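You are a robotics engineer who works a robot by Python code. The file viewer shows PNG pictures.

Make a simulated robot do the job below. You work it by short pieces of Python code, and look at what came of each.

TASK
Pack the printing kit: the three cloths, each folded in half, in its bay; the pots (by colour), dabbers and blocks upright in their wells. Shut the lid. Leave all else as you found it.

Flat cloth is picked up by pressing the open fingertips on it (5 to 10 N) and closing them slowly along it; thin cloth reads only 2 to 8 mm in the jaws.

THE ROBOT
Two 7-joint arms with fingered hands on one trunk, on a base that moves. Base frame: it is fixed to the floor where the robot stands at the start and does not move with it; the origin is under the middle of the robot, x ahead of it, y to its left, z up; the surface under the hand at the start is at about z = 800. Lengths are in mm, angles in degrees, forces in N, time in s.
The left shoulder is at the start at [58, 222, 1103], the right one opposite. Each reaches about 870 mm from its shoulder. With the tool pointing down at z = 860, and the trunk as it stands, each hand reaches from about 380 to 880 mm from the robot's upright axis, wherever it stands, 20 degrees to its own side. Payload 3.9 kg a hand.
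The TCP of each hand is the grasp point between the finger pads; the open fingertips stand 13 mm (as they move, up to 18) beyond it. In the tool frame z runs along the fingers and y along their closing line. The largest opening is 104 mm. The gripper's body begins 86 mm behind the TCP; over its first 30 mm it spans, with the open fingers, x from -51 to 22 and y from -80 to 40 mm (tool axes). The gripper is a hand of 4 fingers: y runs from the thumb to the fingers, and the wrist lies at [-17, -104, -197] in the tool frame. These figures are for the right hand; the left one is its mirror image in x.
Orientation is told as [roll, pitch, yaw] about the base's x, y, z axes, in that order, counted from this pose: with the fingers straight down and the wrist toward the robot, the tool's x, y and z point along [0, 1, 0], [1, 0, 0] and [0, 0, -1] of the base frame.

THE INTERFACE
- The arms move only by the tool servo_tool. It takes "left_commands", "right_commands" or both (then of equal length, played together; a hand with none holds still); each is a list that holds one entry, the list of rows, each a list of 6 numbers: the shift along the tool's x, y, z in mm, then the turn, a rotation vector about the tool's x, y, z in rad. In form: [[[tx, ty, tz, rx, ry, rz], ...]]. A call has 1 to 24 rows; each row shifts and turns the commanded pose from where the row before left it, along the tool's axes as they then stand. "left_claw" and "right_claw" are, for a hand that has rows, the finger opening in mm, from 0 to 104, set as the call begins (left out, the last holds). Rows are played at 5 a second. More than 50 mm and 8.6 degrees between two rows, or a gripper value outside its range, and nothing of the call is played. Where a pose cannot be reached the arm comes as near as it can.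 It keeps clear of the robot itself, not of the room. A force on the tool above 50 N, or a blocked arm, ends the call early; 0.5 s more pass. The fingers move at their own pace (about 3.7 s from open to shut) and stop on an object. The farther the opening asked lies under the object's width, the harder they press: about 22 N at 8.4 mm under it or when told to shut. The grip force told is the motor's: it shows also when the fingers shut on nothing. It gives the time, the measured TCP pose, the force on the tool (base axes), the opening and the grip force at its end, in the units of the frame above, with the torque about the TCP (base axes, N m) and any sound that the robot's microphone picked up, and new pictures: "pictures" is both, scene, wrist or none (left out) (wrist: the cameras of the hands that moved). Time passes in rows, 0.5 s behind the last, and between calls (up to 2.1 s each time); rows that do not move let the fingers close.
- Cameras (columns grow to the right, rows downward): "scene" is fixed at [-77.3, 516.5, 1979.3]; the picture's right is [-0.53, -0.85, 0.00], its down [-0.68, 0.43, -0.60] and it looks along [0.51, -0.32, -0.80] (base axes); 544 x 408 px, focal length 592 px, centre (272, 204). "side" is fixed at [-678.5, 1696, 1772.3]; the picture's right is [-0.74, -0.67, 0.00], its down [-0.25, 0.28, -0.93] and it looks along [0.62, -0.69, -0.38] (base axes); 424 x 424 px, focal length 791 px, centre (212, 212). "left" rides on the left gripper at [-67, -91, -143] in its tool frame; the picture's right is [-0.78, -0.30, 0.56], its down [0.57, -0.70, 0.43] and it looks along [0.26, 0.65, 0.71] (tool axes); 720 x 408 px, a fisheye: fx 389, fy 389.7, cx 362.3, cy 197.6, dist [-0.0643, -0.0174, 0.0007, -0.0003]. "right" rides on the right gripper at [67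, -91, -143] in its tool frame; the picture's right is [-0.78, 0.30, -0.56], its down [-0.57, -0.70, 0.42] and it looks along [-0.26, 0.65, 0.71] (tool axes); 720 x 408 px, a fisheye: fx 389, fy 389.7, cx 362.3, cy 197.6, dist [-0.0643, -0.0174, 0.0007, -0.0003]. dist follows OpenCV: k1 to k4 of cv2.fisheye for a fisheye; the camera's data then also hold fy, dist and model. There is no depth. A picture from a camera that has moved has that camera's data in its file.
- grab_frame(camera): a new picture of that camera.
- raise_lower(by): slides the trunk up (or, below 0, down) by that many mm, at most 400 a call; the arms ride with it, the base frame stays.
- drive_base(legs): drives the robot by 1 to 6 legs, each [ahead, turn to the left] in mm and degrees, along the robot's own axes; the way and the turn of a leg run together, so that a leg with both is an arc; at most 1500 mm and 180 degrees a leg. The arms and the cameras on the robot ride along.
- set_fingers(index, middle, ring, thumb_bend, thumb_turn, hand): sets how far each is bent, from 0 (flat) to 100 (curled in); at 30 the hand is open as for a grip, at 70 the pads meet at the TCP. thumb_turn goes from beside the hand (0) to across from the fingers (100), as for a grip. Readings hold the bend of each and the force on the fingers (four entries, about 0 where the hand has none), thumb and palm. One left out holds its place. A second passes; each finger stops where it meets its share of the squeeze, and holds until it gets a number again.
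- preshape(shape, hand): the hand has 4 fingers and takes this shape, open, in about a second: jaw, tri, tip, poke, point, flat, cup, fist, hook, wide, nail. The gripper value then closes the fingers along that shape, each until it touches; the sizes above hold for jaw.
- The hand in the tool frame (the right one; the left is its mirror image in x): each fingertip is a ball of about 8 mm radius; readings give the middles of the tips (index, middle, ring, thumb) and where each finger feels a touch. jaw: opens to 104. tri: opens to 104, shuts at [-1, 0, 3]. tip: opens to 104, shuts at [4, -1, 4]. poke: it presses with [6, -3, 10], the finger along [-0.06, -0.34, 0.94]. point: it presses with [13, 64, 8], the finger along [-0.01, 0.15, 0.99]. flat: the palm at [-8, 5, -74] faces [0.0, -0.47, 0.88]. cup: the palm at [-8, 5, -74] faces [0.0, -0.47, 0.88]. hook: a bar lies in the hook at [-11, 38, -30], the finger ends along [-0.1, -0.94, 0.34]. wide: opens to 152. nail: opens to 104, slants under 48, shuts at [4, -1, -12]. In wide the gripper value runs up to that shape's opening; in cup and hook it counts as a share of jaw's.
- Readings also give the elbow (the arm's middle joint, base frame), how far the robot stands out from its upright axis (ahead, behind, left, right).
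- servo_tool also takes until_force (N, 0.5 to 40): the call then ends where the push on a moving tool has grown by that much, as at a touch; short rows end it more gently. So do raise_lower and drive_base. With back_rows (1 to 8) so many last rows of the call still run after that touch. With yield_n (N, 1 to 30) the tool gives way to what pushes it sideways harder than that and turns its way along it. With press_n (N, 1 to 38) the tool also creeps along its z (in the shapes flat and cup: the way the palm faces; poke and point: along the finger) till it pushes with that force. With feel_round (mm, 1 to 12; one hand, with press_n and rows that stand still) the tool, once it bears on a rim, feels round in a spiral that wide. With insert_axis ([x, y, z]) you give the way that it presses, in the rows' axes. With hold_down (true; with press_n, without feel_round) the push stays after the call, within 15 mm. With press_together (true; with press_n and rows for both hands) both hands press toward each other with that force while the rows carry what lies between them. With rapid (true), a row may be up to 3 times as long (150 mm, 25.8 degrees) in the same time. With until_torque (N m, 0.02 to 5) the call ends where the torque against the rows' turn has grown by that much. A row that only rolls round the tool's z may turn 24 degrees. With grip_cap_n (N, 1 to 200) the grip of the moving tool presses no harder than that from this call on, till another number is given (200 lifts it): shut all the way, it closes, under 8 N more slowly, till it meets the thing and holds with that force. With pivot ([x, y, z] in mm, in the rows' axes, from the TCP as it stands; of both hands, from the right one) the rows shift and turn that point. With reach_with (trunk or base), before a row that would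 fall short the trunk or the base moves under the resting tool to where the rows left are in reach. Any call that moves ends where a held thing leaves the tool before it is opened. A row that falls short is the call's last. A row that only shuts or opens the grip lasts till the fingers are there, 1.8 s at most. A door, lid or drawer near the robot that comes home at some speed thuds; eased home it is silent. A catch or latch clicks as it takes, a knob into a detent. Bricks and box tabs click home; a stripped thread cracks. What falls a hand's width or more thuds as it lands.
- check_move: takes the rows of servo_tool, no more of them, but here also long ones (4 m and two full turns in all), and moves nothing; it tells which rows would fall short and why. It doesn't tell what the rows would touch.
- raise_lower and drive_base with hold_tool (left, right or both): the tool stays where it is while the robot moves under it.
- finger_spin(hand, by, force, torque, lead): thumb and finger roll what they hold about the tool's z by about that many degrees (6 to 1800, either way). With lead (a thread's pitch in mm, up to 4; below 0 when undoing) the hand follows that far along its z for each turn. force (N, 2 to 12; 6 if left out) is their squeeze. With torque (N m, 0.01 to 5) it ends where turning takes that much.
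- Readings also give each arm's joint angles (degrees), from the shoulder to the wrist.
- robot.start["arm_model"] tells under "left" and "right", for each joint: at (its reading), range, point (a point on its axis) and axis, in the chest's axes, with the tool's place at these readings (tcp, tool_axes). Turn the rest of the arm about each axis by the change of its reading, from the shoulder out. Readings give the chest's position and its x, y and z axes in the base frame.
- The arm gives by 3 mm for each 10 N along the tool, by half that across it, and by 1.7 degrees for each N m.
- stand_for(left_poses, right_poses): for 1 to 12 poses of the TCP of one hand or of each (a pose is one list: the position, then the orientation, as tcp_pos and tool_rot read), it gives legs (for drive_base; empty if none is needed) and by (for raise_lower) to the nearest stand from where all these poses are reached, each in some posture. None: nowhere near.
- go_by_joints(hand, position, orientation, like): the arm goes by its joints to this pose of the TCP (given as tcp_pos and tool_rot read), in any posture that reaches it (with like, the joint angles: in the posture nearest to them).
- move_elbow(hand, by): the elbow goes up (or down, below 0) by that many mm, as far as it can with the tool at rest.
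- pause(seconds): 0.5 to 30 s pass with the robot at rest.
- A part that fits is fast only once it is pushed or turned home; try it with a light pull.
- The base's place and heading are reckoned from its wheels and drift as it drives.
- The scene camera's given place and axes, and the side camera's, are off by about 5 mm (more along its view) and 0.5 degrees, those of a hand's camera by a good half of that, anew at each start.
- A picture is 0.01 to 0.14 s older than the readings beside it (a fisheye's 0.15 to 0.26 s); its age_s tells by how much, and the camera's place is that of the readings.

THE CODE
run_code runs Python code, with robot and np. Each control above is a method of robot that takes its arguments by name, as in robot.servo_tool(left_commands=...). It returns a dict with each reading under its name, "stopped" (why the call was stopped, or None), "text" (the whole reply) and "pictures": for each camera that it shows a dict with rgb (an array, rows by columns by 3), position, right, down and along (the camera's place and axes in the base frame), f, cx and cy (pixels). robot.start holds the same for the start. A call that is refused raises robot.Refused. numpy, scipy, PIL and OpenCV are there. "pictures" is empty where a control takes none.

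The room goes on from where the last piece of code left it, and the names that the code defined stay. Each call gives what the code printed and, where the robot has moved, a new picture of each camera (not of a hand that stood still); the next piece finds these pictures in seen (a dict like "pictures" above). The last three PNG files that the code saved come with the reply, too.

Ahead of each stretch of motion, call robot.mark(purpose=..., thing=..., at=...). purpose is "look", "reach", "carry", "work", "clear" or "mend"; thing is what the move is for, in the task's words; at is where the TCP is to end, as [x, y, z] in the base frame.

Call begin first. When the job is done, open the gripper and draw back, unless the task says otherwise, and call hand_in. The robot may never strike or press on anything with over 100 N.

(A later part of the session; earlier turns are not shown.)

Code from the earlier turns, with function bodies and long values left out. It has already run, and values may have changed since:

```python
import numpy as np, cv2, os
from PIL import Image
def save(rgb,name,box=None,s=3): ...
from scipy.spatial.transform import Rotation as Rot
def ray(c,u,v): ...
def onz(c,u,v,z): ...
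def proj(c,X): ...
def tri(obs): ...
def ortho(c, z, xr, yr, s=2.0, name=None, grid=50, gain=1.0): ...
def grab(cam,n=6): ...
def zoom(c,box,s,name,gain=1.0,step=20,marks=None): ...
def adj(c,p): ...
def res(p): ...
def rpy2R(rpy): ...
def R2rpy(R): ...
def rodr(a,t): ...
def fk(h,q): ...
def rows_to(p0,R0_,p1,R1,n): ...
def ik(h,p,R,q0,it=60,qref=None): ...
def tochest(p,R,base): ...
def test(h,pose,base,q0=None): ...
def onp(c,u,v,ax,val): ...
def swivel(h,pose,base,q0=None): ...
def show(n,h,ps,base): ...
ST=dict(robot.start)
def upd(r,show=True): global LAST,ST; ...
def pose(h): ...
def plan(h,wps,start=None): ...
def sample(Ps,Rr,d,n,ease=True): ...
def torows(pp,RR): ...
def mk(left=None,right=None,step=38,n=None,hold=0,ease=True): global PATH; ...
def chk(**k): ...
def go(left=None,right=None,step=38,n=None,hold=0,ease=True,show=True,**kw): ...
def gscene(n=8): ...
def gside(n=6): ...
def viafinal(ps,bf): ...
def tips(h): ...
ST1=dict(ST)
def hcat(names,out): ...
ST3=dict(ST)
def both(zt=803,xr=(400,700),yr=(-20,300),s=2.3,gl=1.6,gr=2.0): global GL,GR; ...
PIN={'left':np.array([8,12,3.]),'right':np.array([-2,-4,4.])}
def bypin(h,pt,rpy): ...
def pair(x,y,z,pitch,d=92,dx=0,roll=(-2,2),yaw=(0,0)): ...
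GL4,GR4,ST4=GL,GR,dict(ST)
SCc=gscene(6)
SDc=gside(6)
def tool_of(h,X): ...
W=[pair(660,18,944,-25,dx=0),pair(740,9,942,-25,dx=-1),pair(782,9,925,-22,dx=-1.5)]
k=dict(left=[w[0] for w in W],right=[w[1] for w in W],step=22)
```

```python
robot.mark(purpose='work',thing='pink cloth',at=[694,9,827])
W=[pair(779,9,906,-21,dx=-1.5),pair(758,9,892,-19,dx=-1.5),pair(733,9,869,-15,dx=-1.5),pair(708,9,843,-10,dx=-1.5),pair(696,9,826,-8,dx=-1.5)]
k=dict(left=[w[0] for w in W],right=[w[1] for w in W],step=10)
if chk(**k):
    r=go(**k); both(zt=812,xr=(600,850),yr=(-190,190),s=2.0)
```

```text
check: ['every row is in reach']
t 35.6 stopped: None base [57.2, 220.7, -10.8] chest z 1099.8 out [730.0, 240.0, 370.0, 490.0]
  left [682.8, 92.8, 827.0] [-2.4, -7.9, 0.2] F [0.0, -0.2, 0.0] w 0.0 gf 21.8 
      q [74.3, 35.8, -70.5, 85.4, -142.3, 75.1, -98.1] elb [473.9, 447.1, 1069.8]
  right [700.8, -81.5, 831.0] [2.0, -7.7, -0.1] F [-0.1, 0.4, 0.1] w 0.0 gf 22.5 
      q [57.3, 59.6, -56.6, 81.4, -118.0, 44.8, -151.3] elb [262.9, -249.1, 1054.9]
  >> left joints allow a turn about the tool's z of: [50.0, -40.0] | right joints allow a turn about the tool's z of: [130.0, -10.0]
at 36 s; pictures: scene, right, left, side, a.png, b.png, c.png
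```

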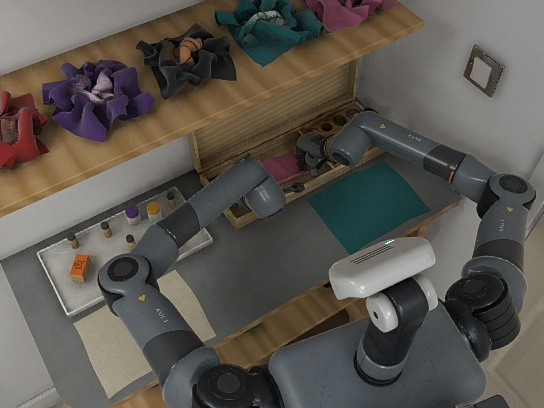

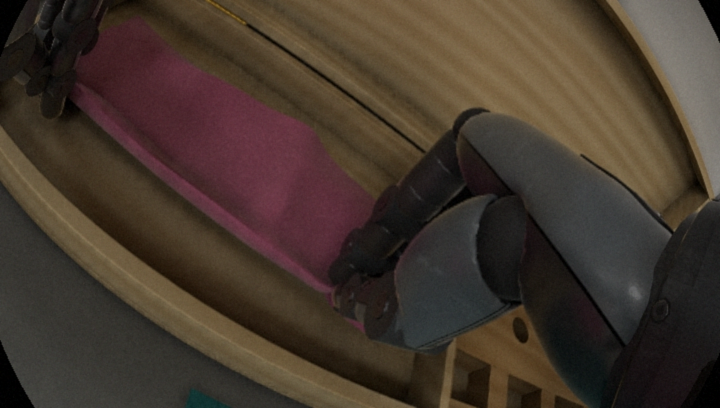

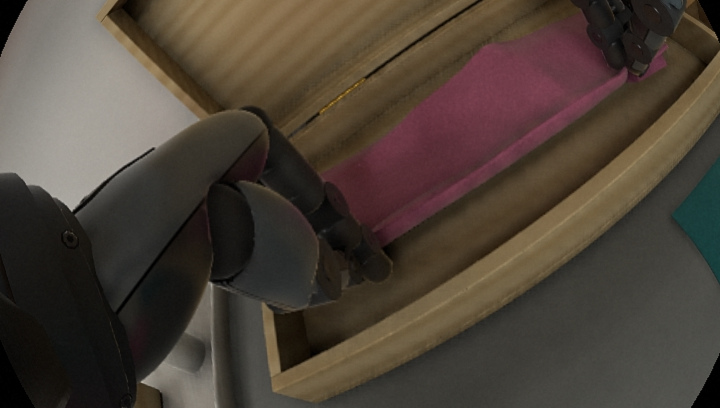

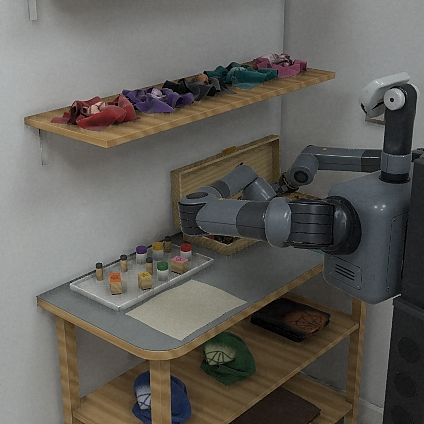

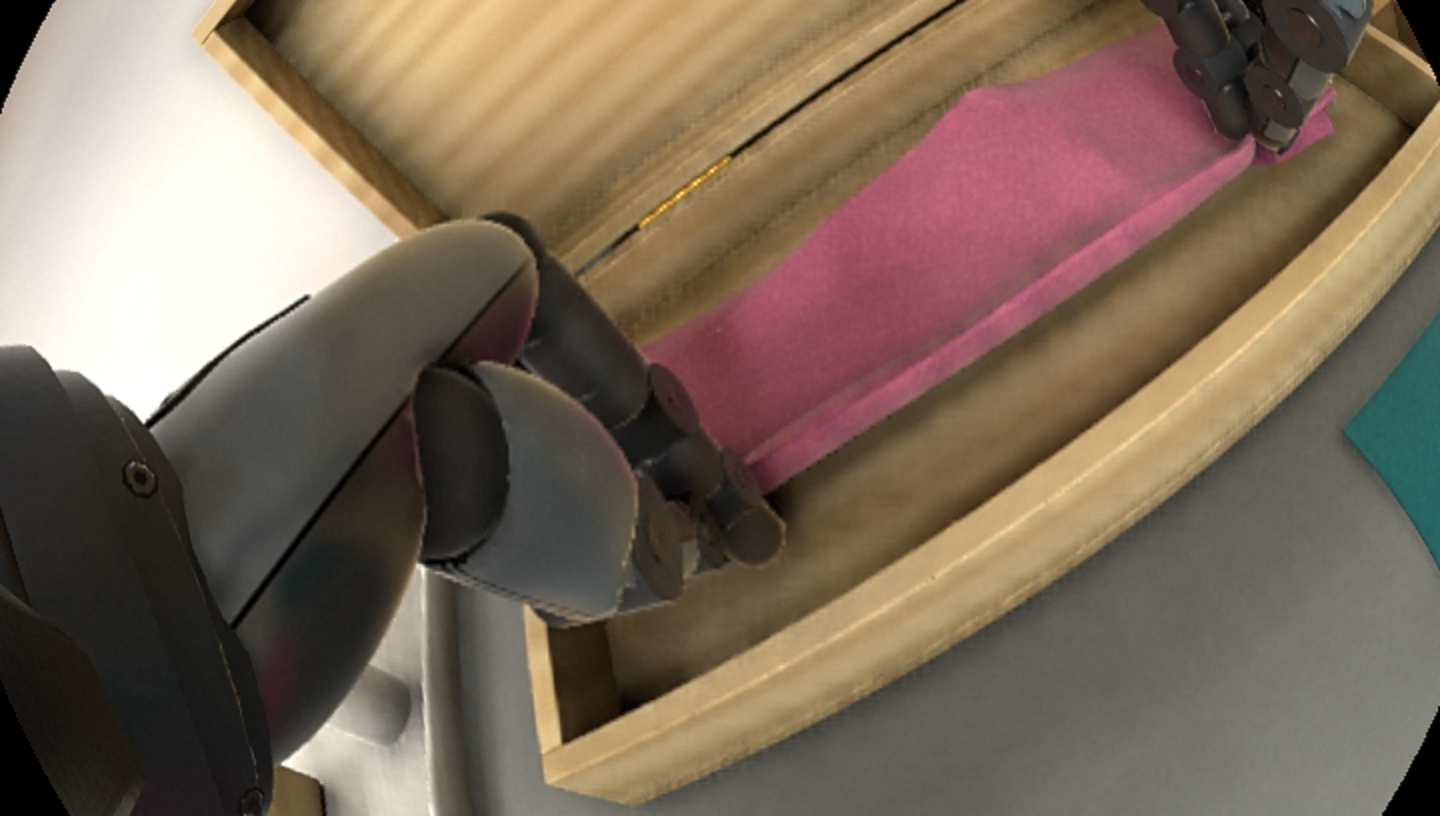

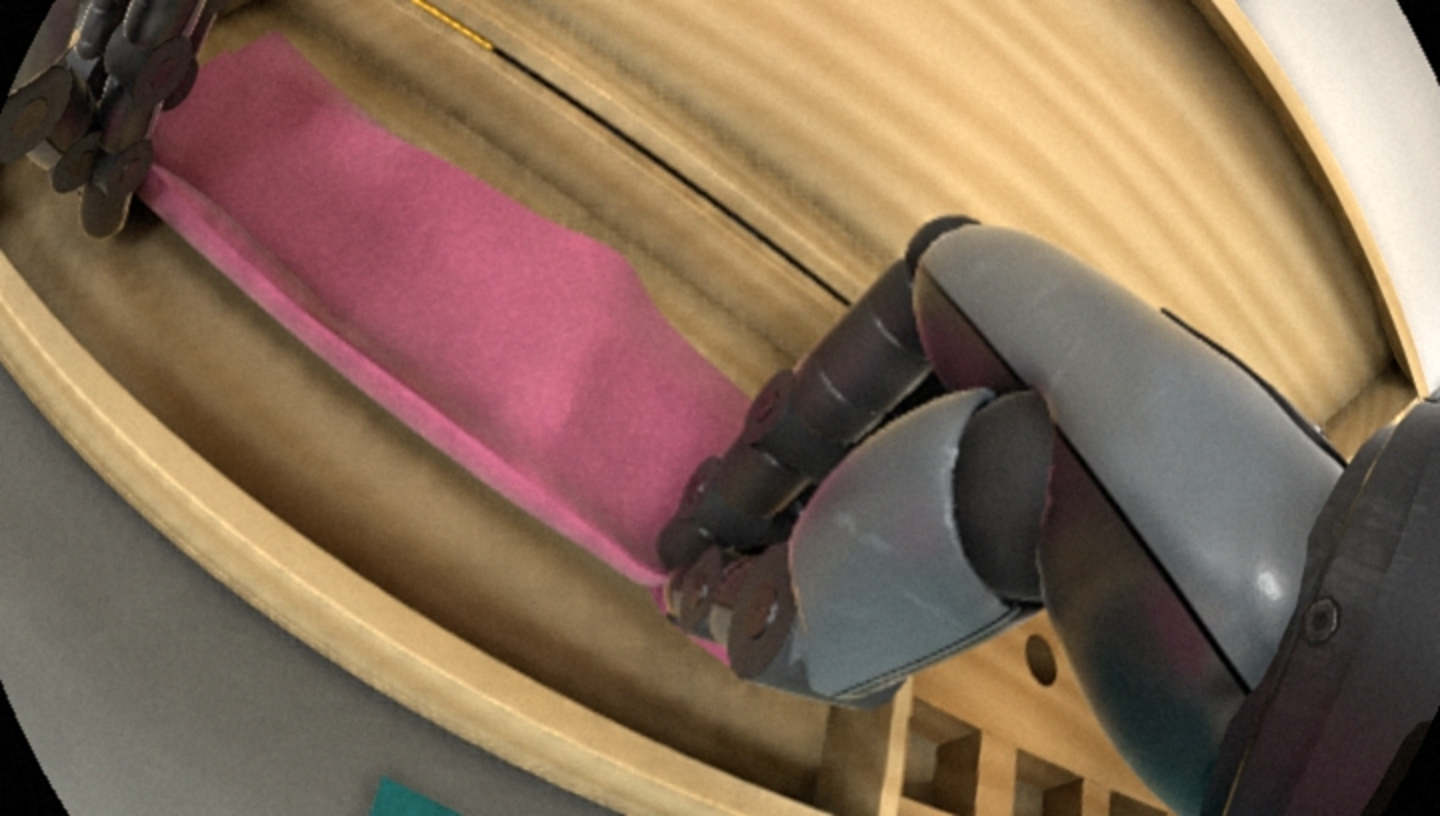

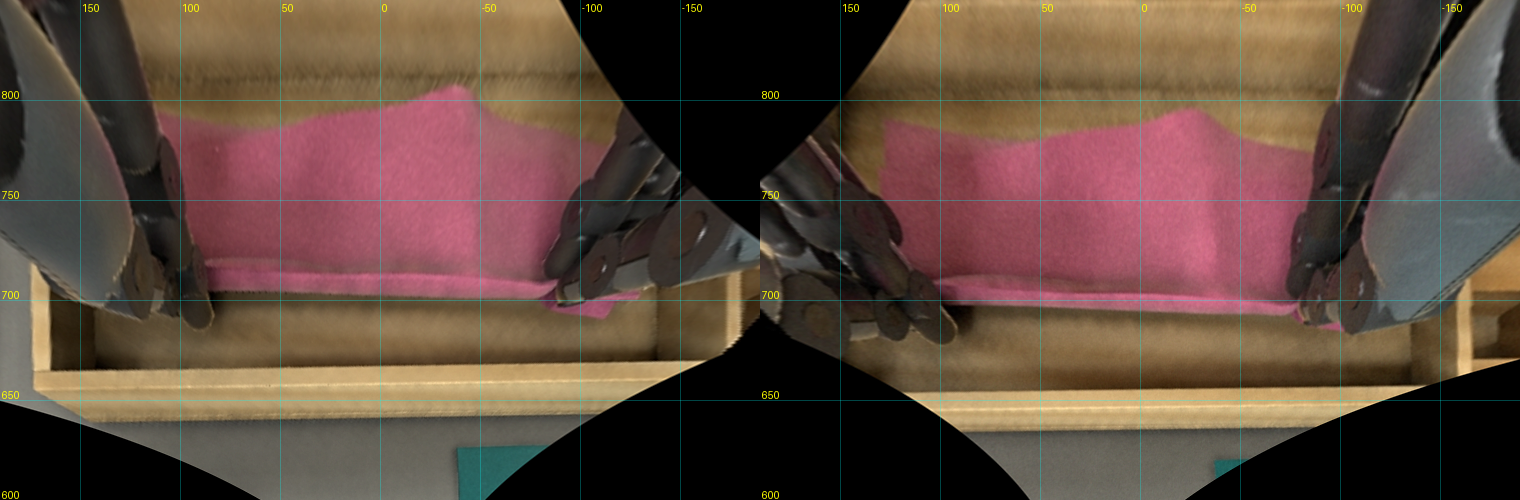

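```python
robot.mark(purpose='clear',thing='pink cloth',at=[690,9,890])
def shiftrows(h,ds):
    p_,R=pose(h); return [[float(x) for x in np.r_[R.T@np.array(d,float),0,0,0]] for d in ds]
dl=[[2,0,1],[2,0,1],[1,0,1],[0,0,1],[0,0,3],[0,0,6],[0,0,10],[0,0,14],[0,0,14],[0,0,8]]
dr=[[0,0,0],[0,0,0],[0,0,0],[0,0,1],[0,0,3],[0,0,6],[0,0,10],[0,0,14],[0,0,14],[0,0,8]]
r=upd(robot.servo_tool(left_commands=[shiftrows('left',dl)],right_commands=[shiftrows('right',dr)],left_claw=22,right_claw=22))
print(ST['left_fingertips'],ST['right_fingertips'])
both(zt=812,xr=(600,850),yr=(-190,190),s=2.0)
```

```text
t 38.1 stopped: None base [57.2, 220.7, -10.8] chest z 1097.9 out [740.0, 240.0, 370.0, 500.0]
  left [687.0, 93.0, 887.0] [-2.4, -7.8, 0.1] F [0.0, 0.5, -0.1] w 21.0 gf 0.0 
      q [78.3, 38.2, -66.6, 86.7, -137.4, 79.0, -102.1] elb [477.1, 451.0, 1094.1]
  right [700.2, -81.9, 887.1] [2.0, -7.8, -0.1] F [-0.4, -0.2, -0.2] w 21.1 gf 0.0 
      q [61.1, 62.5, -54.5, 83.8, -113.9, 50.1, -152.6] elb [261.0, -253.9, 1076.9]
  >> left joints allow a turn about the tool's z of: [50.0, -100.0] | right joints allow a turn about the tool's z of: [130.0, -10.0]
[[-8.6, 18.3, 3.5], [11.0, 18.6, 3.7], [31.3, 18.4, 0.1], [0.5, -19.7, 2.6]] [[7.6, 18.9, 4.1], [-11.0, 18.9, 3.5], [-30.8, 18.2, 1.0], [-0.5, -19.8, 2.8]]
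at 38 s; pictures: scene, right, left, side, a.png, b.png, c.png
```

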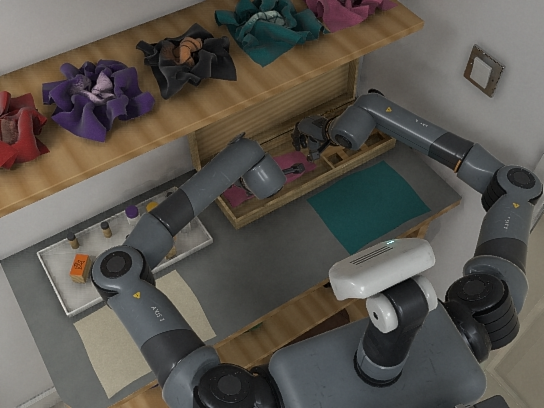

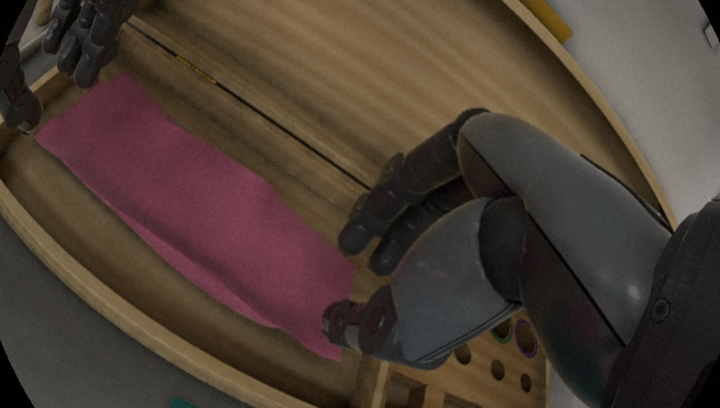

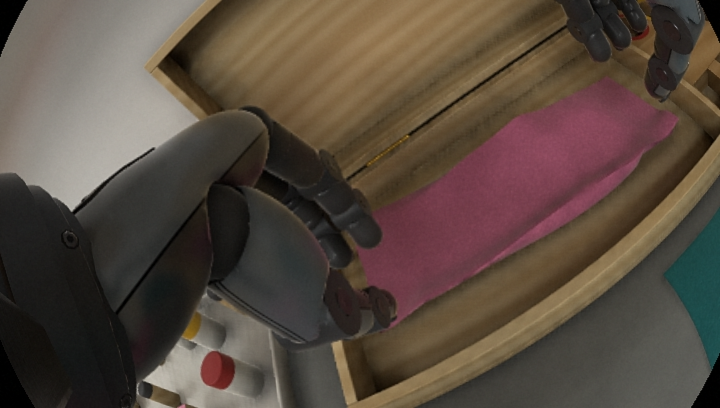

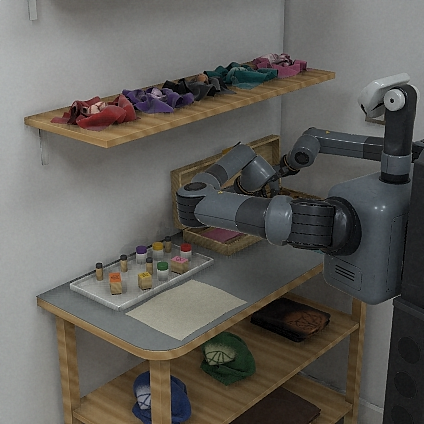

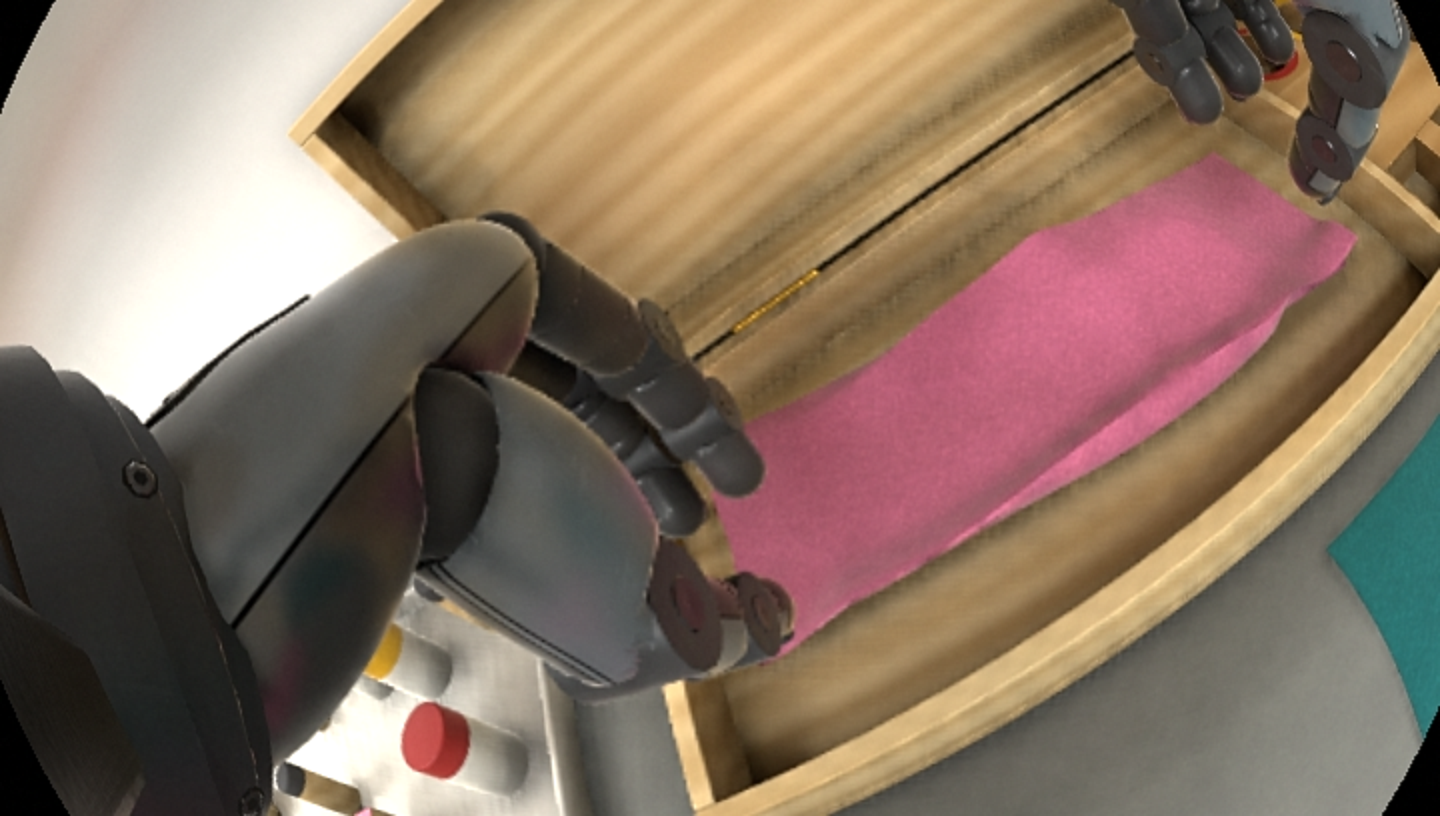

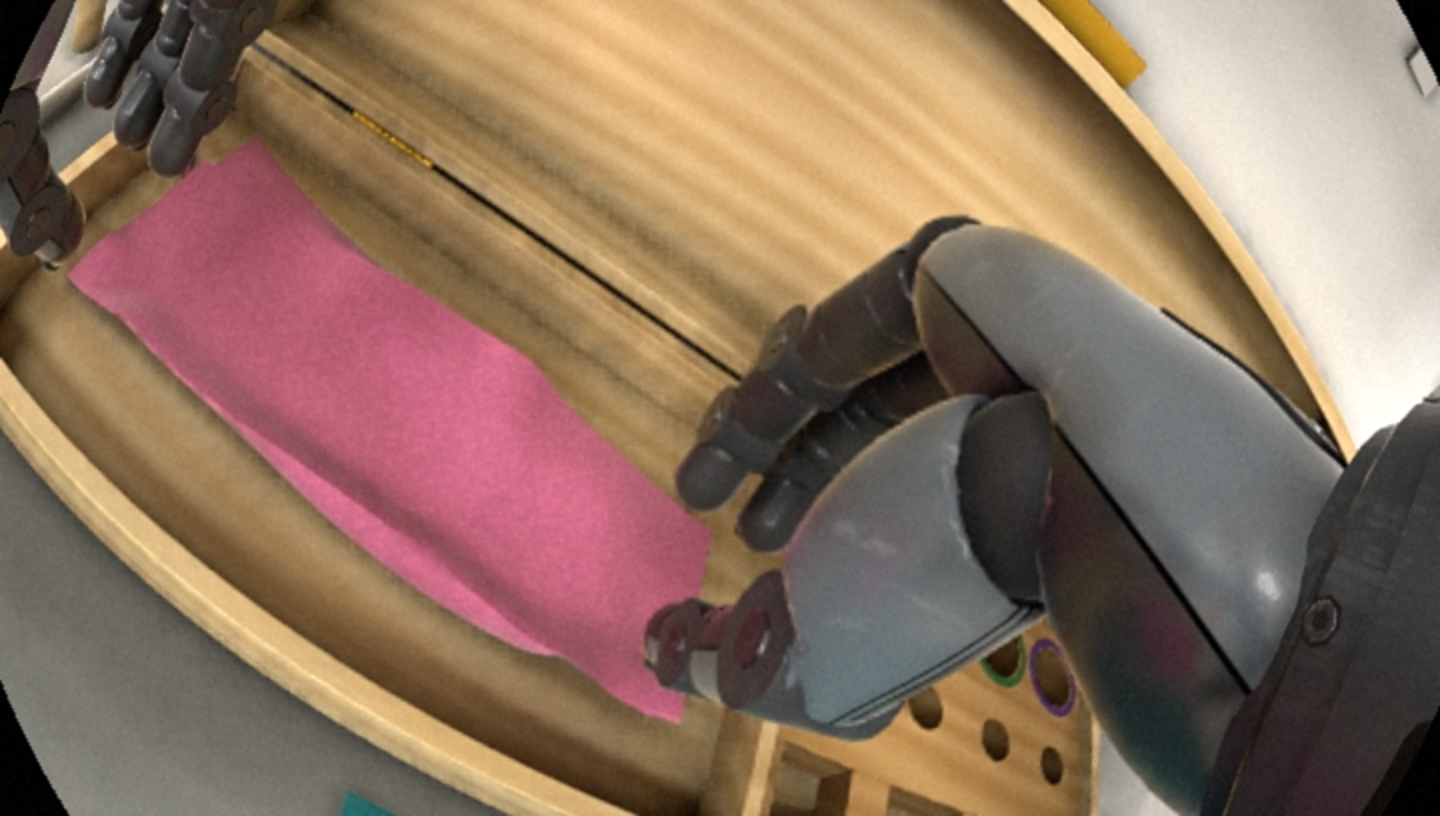

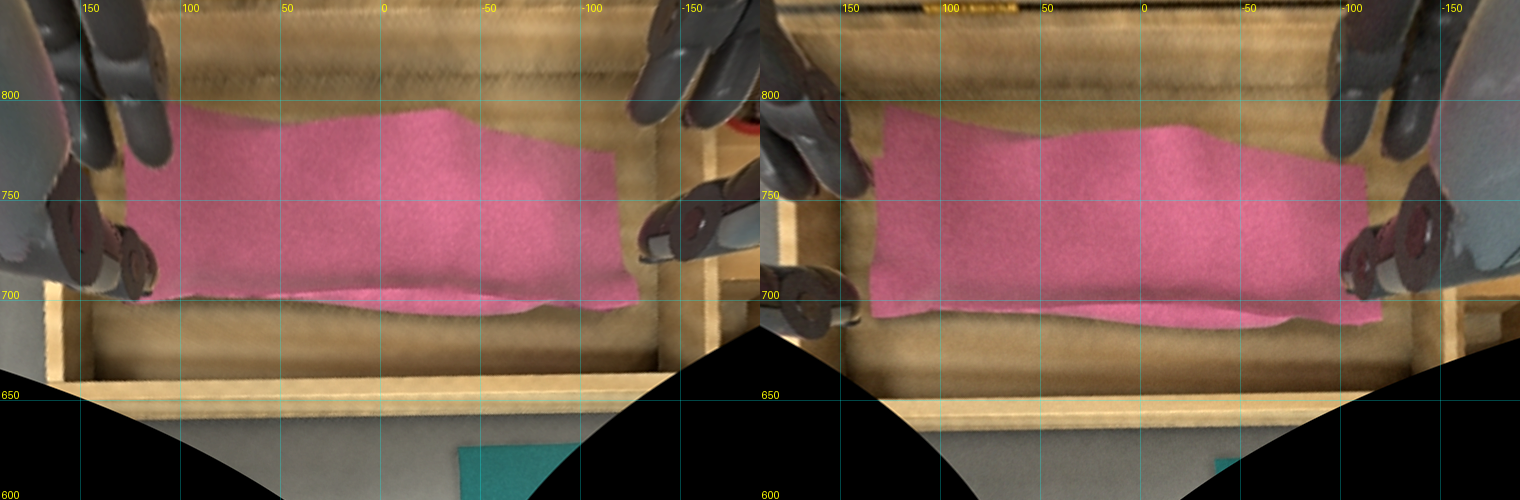

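```python
GL5=grab('left',12);GR5=grab('right',12);ST5=dict(ST)
def enh(name,lo=2,hi=99.5):
    a=np.asarray(Image.open(name)).astype(float)
    b=cv2.GaussianBlur(a,(0,0),12); a=np.clip(a+1.2*(a-b),0,255); Image.fromarray(a.astype(np.uint8)).save(name)
ortho(GR5,812,(660,820),(-150,160),5,'a.png',grid=0,gain=2);enh('a.png')
ortho(GL5,812,(660,820),(-150,160),5,'b.png',grid=0,gain=1.6);enh('b.png')
SCc=gscene(12); zoom(SCc,(195,120,345,230),10,'c.png',1.6,0)
```

```text
at 38 s; pictures: a.png, b.png, c.png
```

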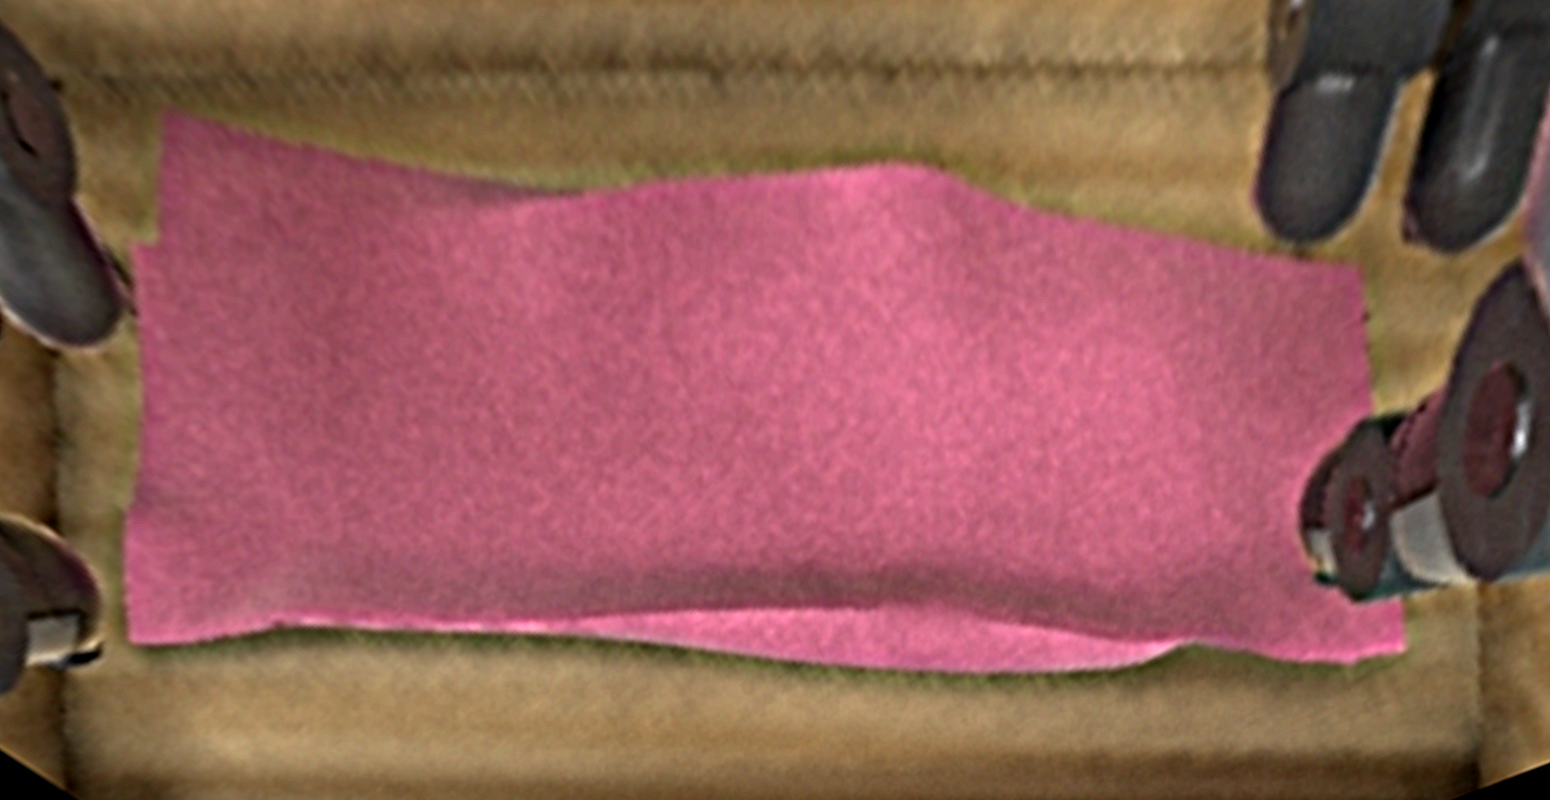

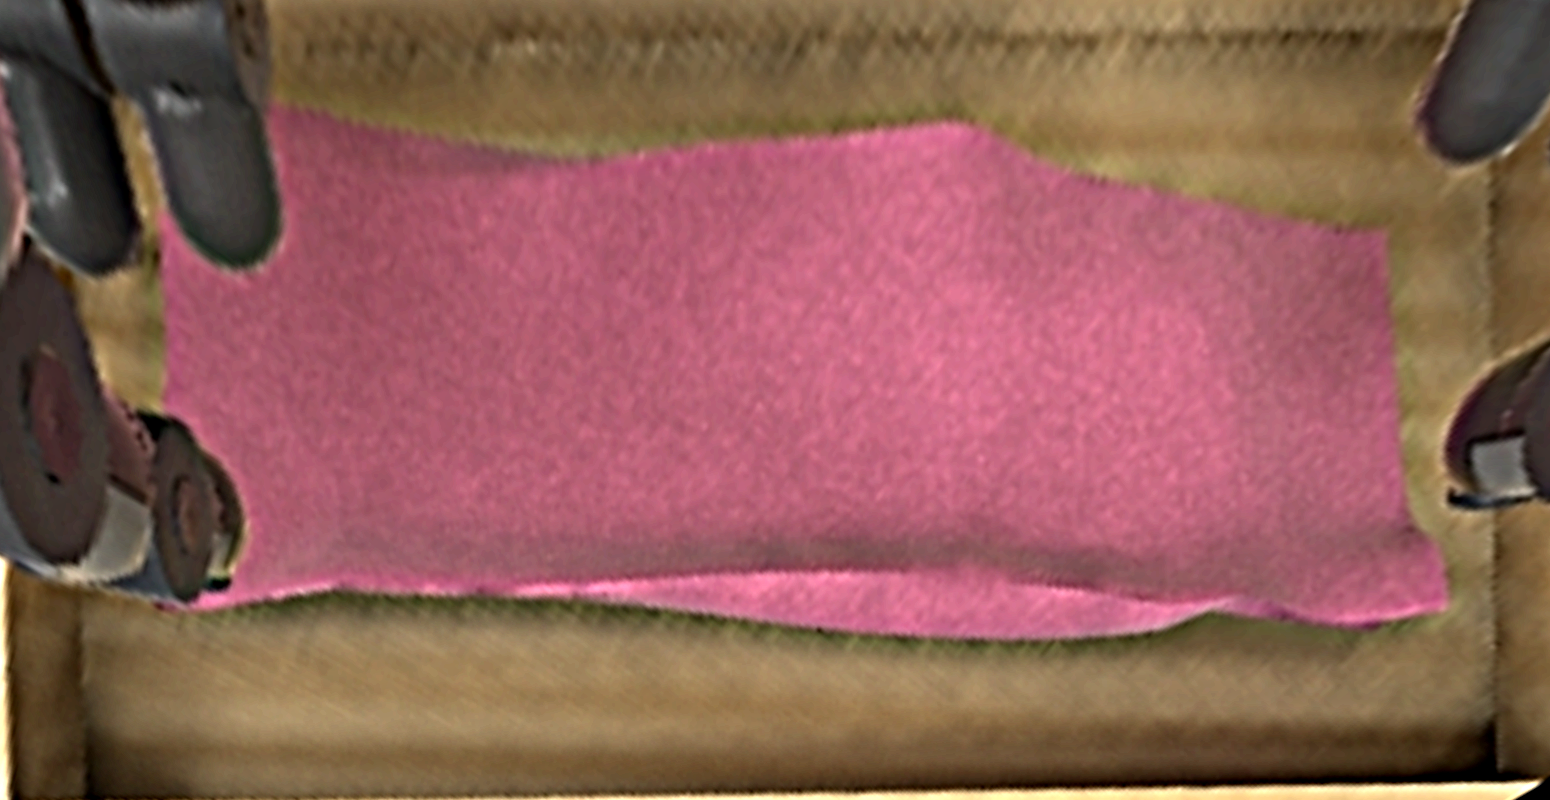

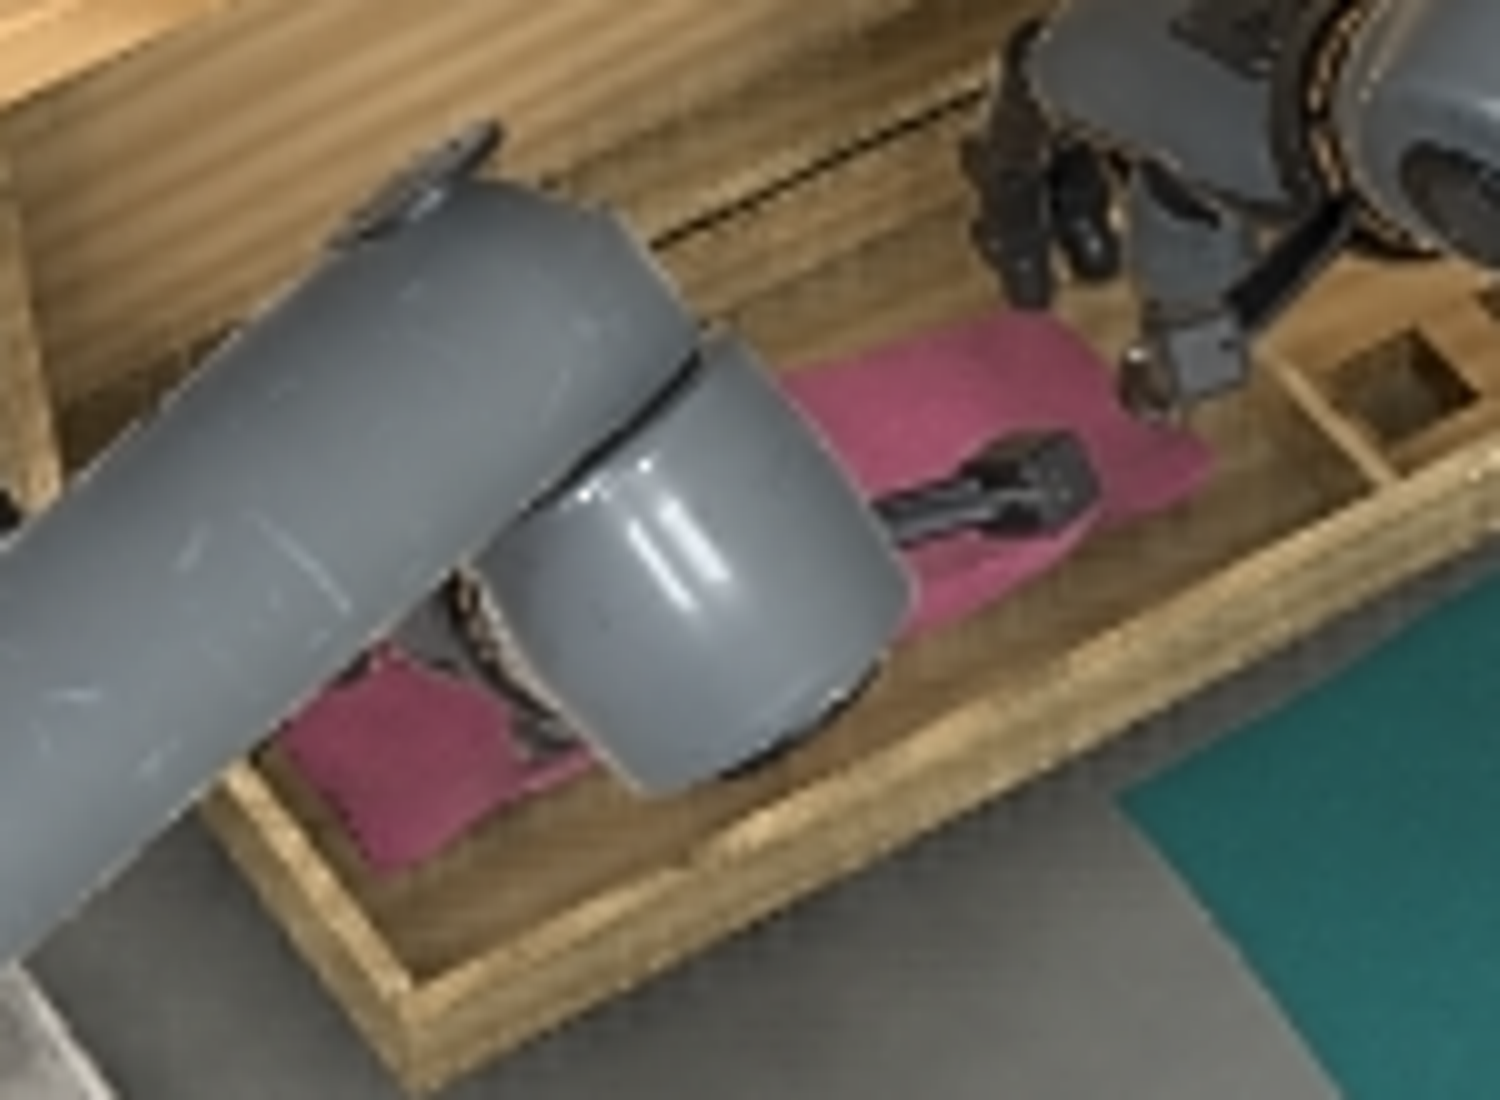

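```python
GL5=grab('left',30);GR5=grab('right',30)
def orthof(c,z,xr,yr,s):
    W=int((yr[1]-yr[0])*s);H=int((xr[1]-xr[0])*s)
    ys=yr[1]-(np.arange(W)+.5)/s; xs=xr[1]-(np.arange(H)+.5)/s
    XX,YY=np.meshgrid(xs,ys,indexing='ij')
    uv=proj(c,np.stack([XX,YY,np.full_like(XX,z)],-1)).astype(np.float32)
    return cv2.remap(np.asarray(c['rgb'],np.float32),uv[...,0],uv[...,1],cv2.INTER_CUBIC)
def stretch(c,z,xr,yr,s,name,sig=1.2,ch=0):
    a=orthof(c,z,xr,yr,s); m=(a[...,0]>1.25*a[...,1])&(a[...,2]>a[...,1]) if ch==0 else np.ones(a.shape[:2],bool)
    g=cv2.GaussianBlur(a.sum(2),(0,0),sig*s/2); lo,hi=np.percentile(g[m],[2,98])
    o=np.clip((g-lo)/(hi-lo),0,1)*255; o=np.stack([o]*3,-1); o[~m]=[0,60,0]
    Image.fromarray(o.astype(np.uint8)).save(name)
stretch(GR5,812,(670,815),(-150,160),5,'a.png',1.6);stretch(GL5,812,(670,815),(-150,160),5,'b.png',1.6)
zoom(GL5,(520,55,700,185),8,'c.png',1.7,0)
```

```text
at 38 s; pictures: a.png, b.png, c.png
```

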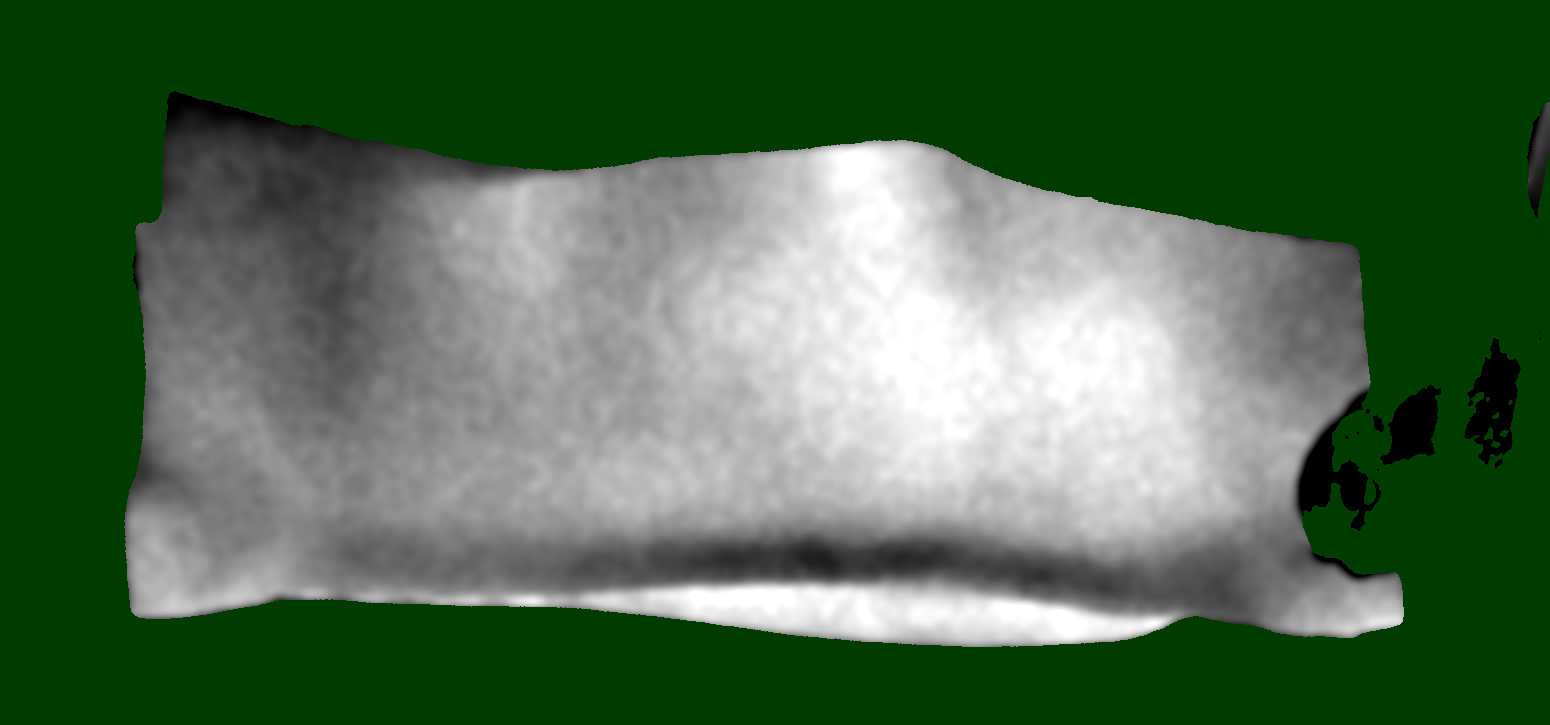

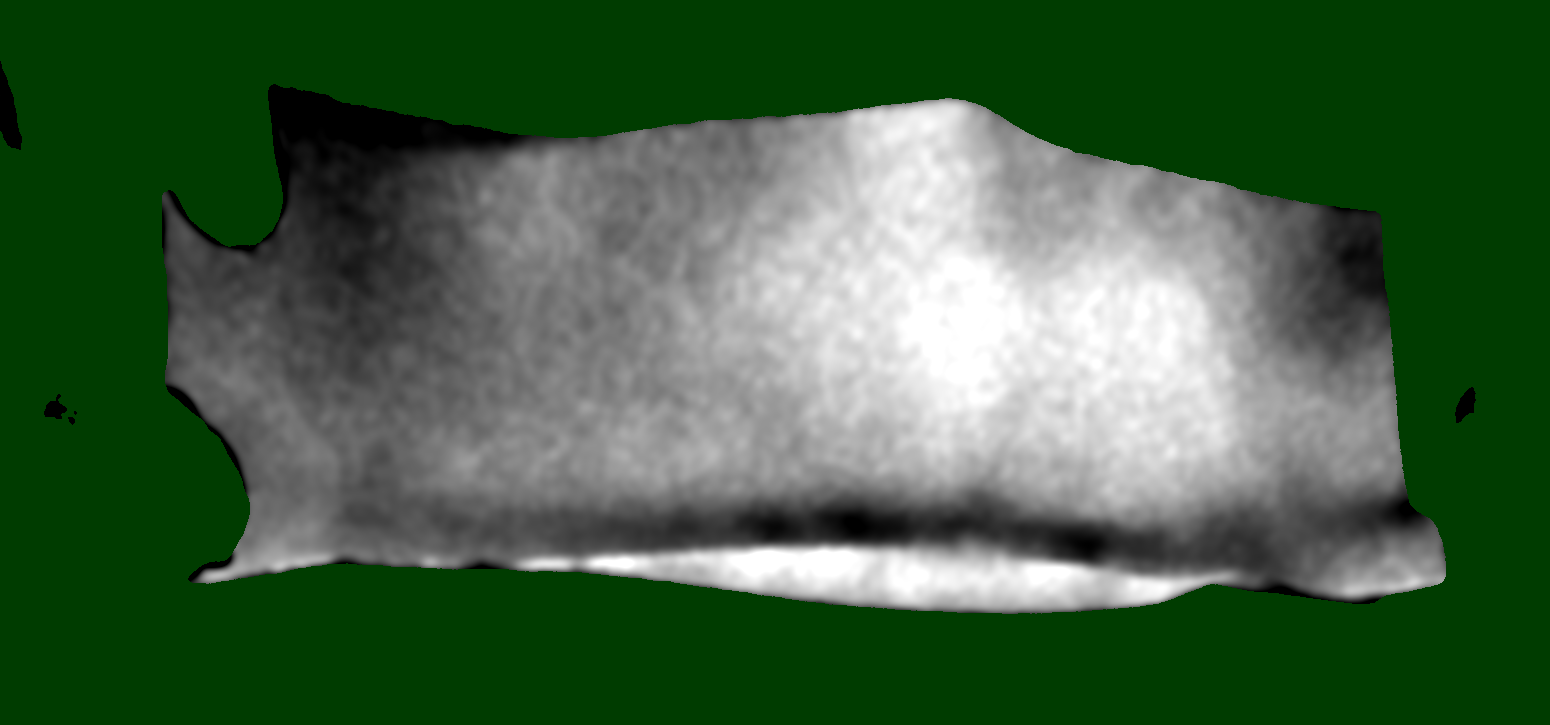

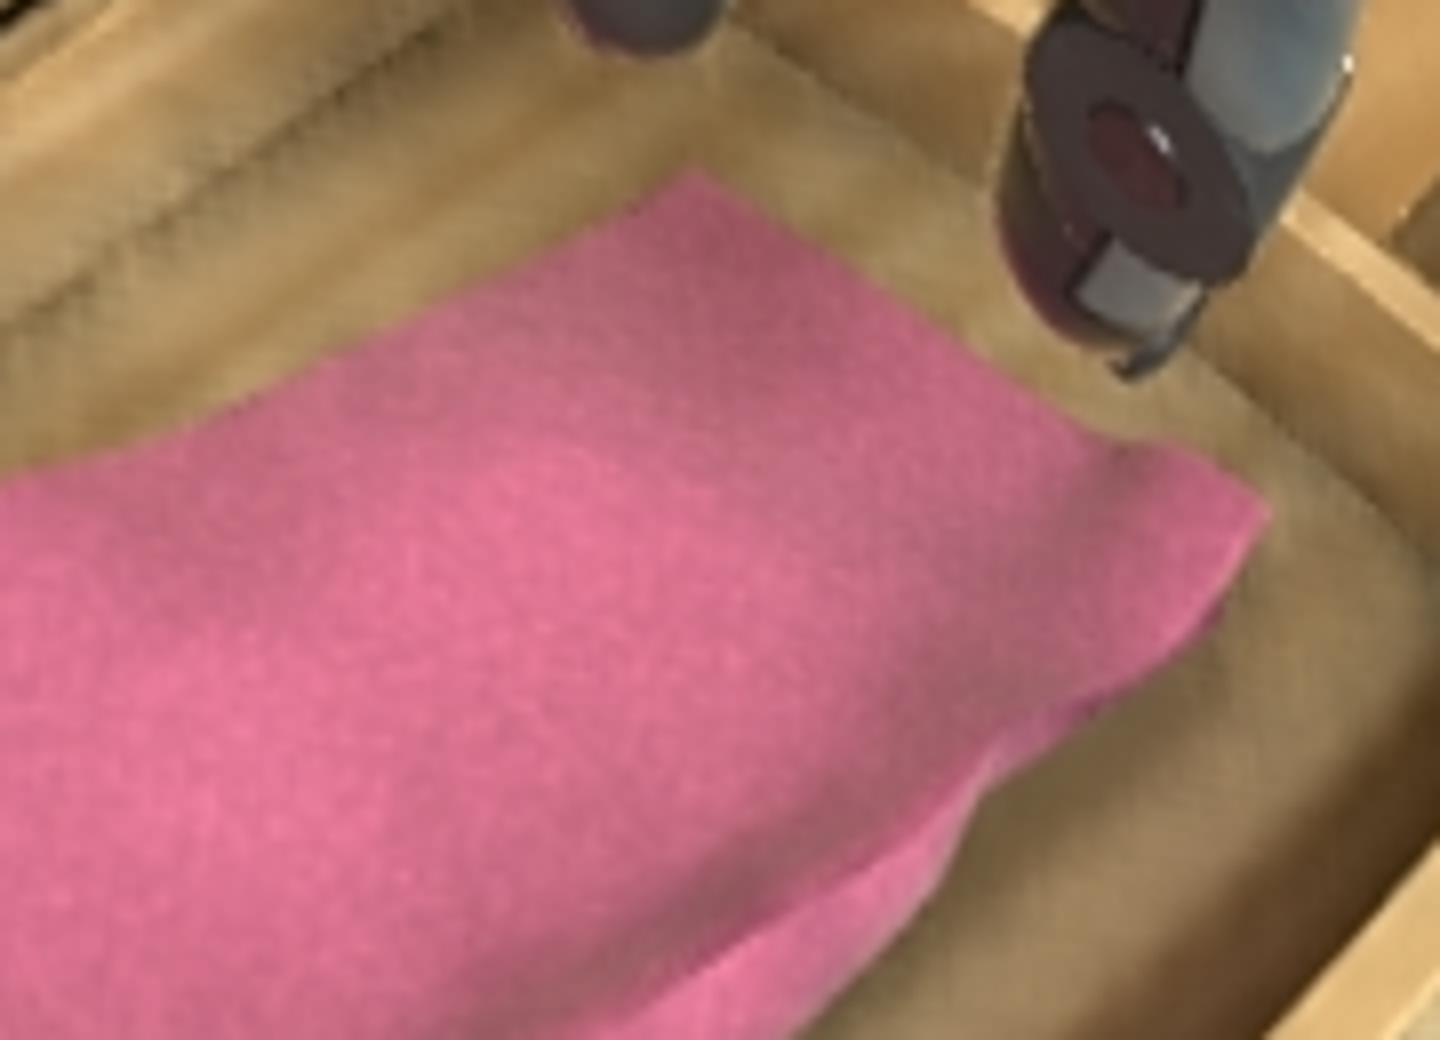

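```python
def chestT(S_=None):
    S_=S_ or ST
    return np.array(S_['chest axes']).T,np.array(S_['chest position'])
def simpath(h,pp,RR,S_=None,w=None,sub=3):
    S_=S_ or ST
    Rc,pc=chestT(S_); q=np.array(S_[h+'_joint angles'],float); out=[]
    for i in range(len(pp)-1):
        for s in range(1,sub+1):
            P_=pp[i]+(pp[i+1]-pp[i])*s/sub; R_=RR[i]@Rot.from_rotvec(Rot.from_matrix(RR[i].T@RR[i+1]).as_rotvec()*s/sub).as_matrix()
            q,ep,er,pts=ik(h,Rc.T@(P_-pc),Rc.T@R_,q,it=15)
        _,_,pts,ax=fk(h,q)
        wend=pts[4]+ax[4]*((pts[5]-pts[4])@ax[4])
        out.append((q.copy(),ep,er,pts@Rc.T+pc,Rc@wend+pc))
    return out
def simto(h,wps,S_):
    st_=(np.array(S_[h+'_tcp_pos'],float),rpy2R(S_[h+'_tool_rot']))
    pp,RR=sample(*plan(h,wps,st_),12); return simpath(h,pp,RR,S_)
for A,B in((ST1,ST3),(ST3,ST4),(ST4,ST5)):
    for h in('left','right'):
        o=simto(h,[list(B[h+'_tcp_pos'])+list(B[h+'_tool_rot'])],A)[-1]
        print(h,o[0].round(0),o[3][3].round(0),'| real',np.round(B[h+'_joint angles']),np.round(B[h+'_elbow']))
for roll,yaw in((0,0),(0,-5),(0,-8),(-3,-5),(0,-12)):
    Lw=[[620,10,900,0,-4,yaw/2],[537,-70,860,0,-1,yaw],[537,-70,816,0,-1,yaw]]; Rw=[[625,-168,900,0,-4,yaw/2],[536,-247,860,roll,-1,yaw],[536,-247,816,roll,-1,yaw]]
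    o=simto('right',Rw,ST); print(roll,yaw,o[-1][0].round(0),'err %.1f %.1f'%o[-1][1:3],'elb',o[-1][3][3].round(0),'miny',min(x[3][3][1] for x in o).round(0),'wend',o[-1][4].round(0))
    chk(left=Lw,right=Rw)
```

```text
left [  38.   56.  -43.  128. -146.   90. -106.] [383. 598. 988.] | real [  39.   57.  -44.  128. -146.   90. -106.] [385. 598. 992.]
right [  50.   61.  -55.  121. -136.   71. -118.] [ 241. -257. 1035.] | real [  51.   61.  -55.  120. -136.   71. -118.] [ 242. -257. 1037.]
left [  62.   44.  -52.  124. -162.  102. -100.] [ 452.  510. 1037.] | real [  77.   50.  -66.  123. -151.   98.  -87.] [ 465.  508. 1110.]
right [  50.   80.  -43.  122. -137.   50. -121.] [ 176. -293. 1103.] | real [  50.   80.  -43.  123. -137.   50. -121.] [ 176. -293. 1103.]
left [  76.   37.  -63.   87. -140.   80. -104.] [ 475.  452. 1082.] | real [  78.   38.  -67.   87. -137.   79. -102.] [ 477.  451. 1094.]
right [  59.   62.  -52.   84. -115.   51. -153.] [ 261. -253. 1071.] | real [  61.   62.  -54.   84. -114.   50. -153.] [ 261. -254. 1077.]
0 0 [  57.   97.  -78.   99.  -90.   28. -170.] err 5.8 2.0 elb [ 119. -299. 1153.] miny -301.0 wend [ 433. -312. 1017.]
check: ['right hand would fall short: row 9 (row 9: joint 7 at its end (1 is at the shoulder); short by 19.0 mm and 2.0 degrees; another posture of the arm reaches the last pose; with reach_with the robot looks for a place from which the rows are in reach)']
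0 -5 [  37.   94.  -54.   98.  -94.   34. -166.] err 0.0 0.0 elb [ 109. -302. 1128.] miny -302.0 wend [ 433. -315. 1020.]
check: ['every row is in reach']
0 -8 [  38.   95.  -54.   99.  -99.   35. -159.] err 0.0 0.0 elb [ 110. -302. 1129.] miny -302.0 wend [ 436. -308. 1024.]
check: ['every row is in reach']
-3 -5 [  39.   94.  -54.  100. -100.   36. -162.] err 0.0 0.0 elb [ 112. -302. 1129.] miny -302.0 wend [ 438. -303. 1026.]
check: ['every row is in reach']
0 -12 [  40.   94.  -55.  100. -104.   37. -151.] err 0.0 0.0 elb [ 112. -302. 1131.] miny -302.0 wend [ 439. -299. 1029.]
check: ['every row is in reach']
at 38 s; pictures: scene, side
```

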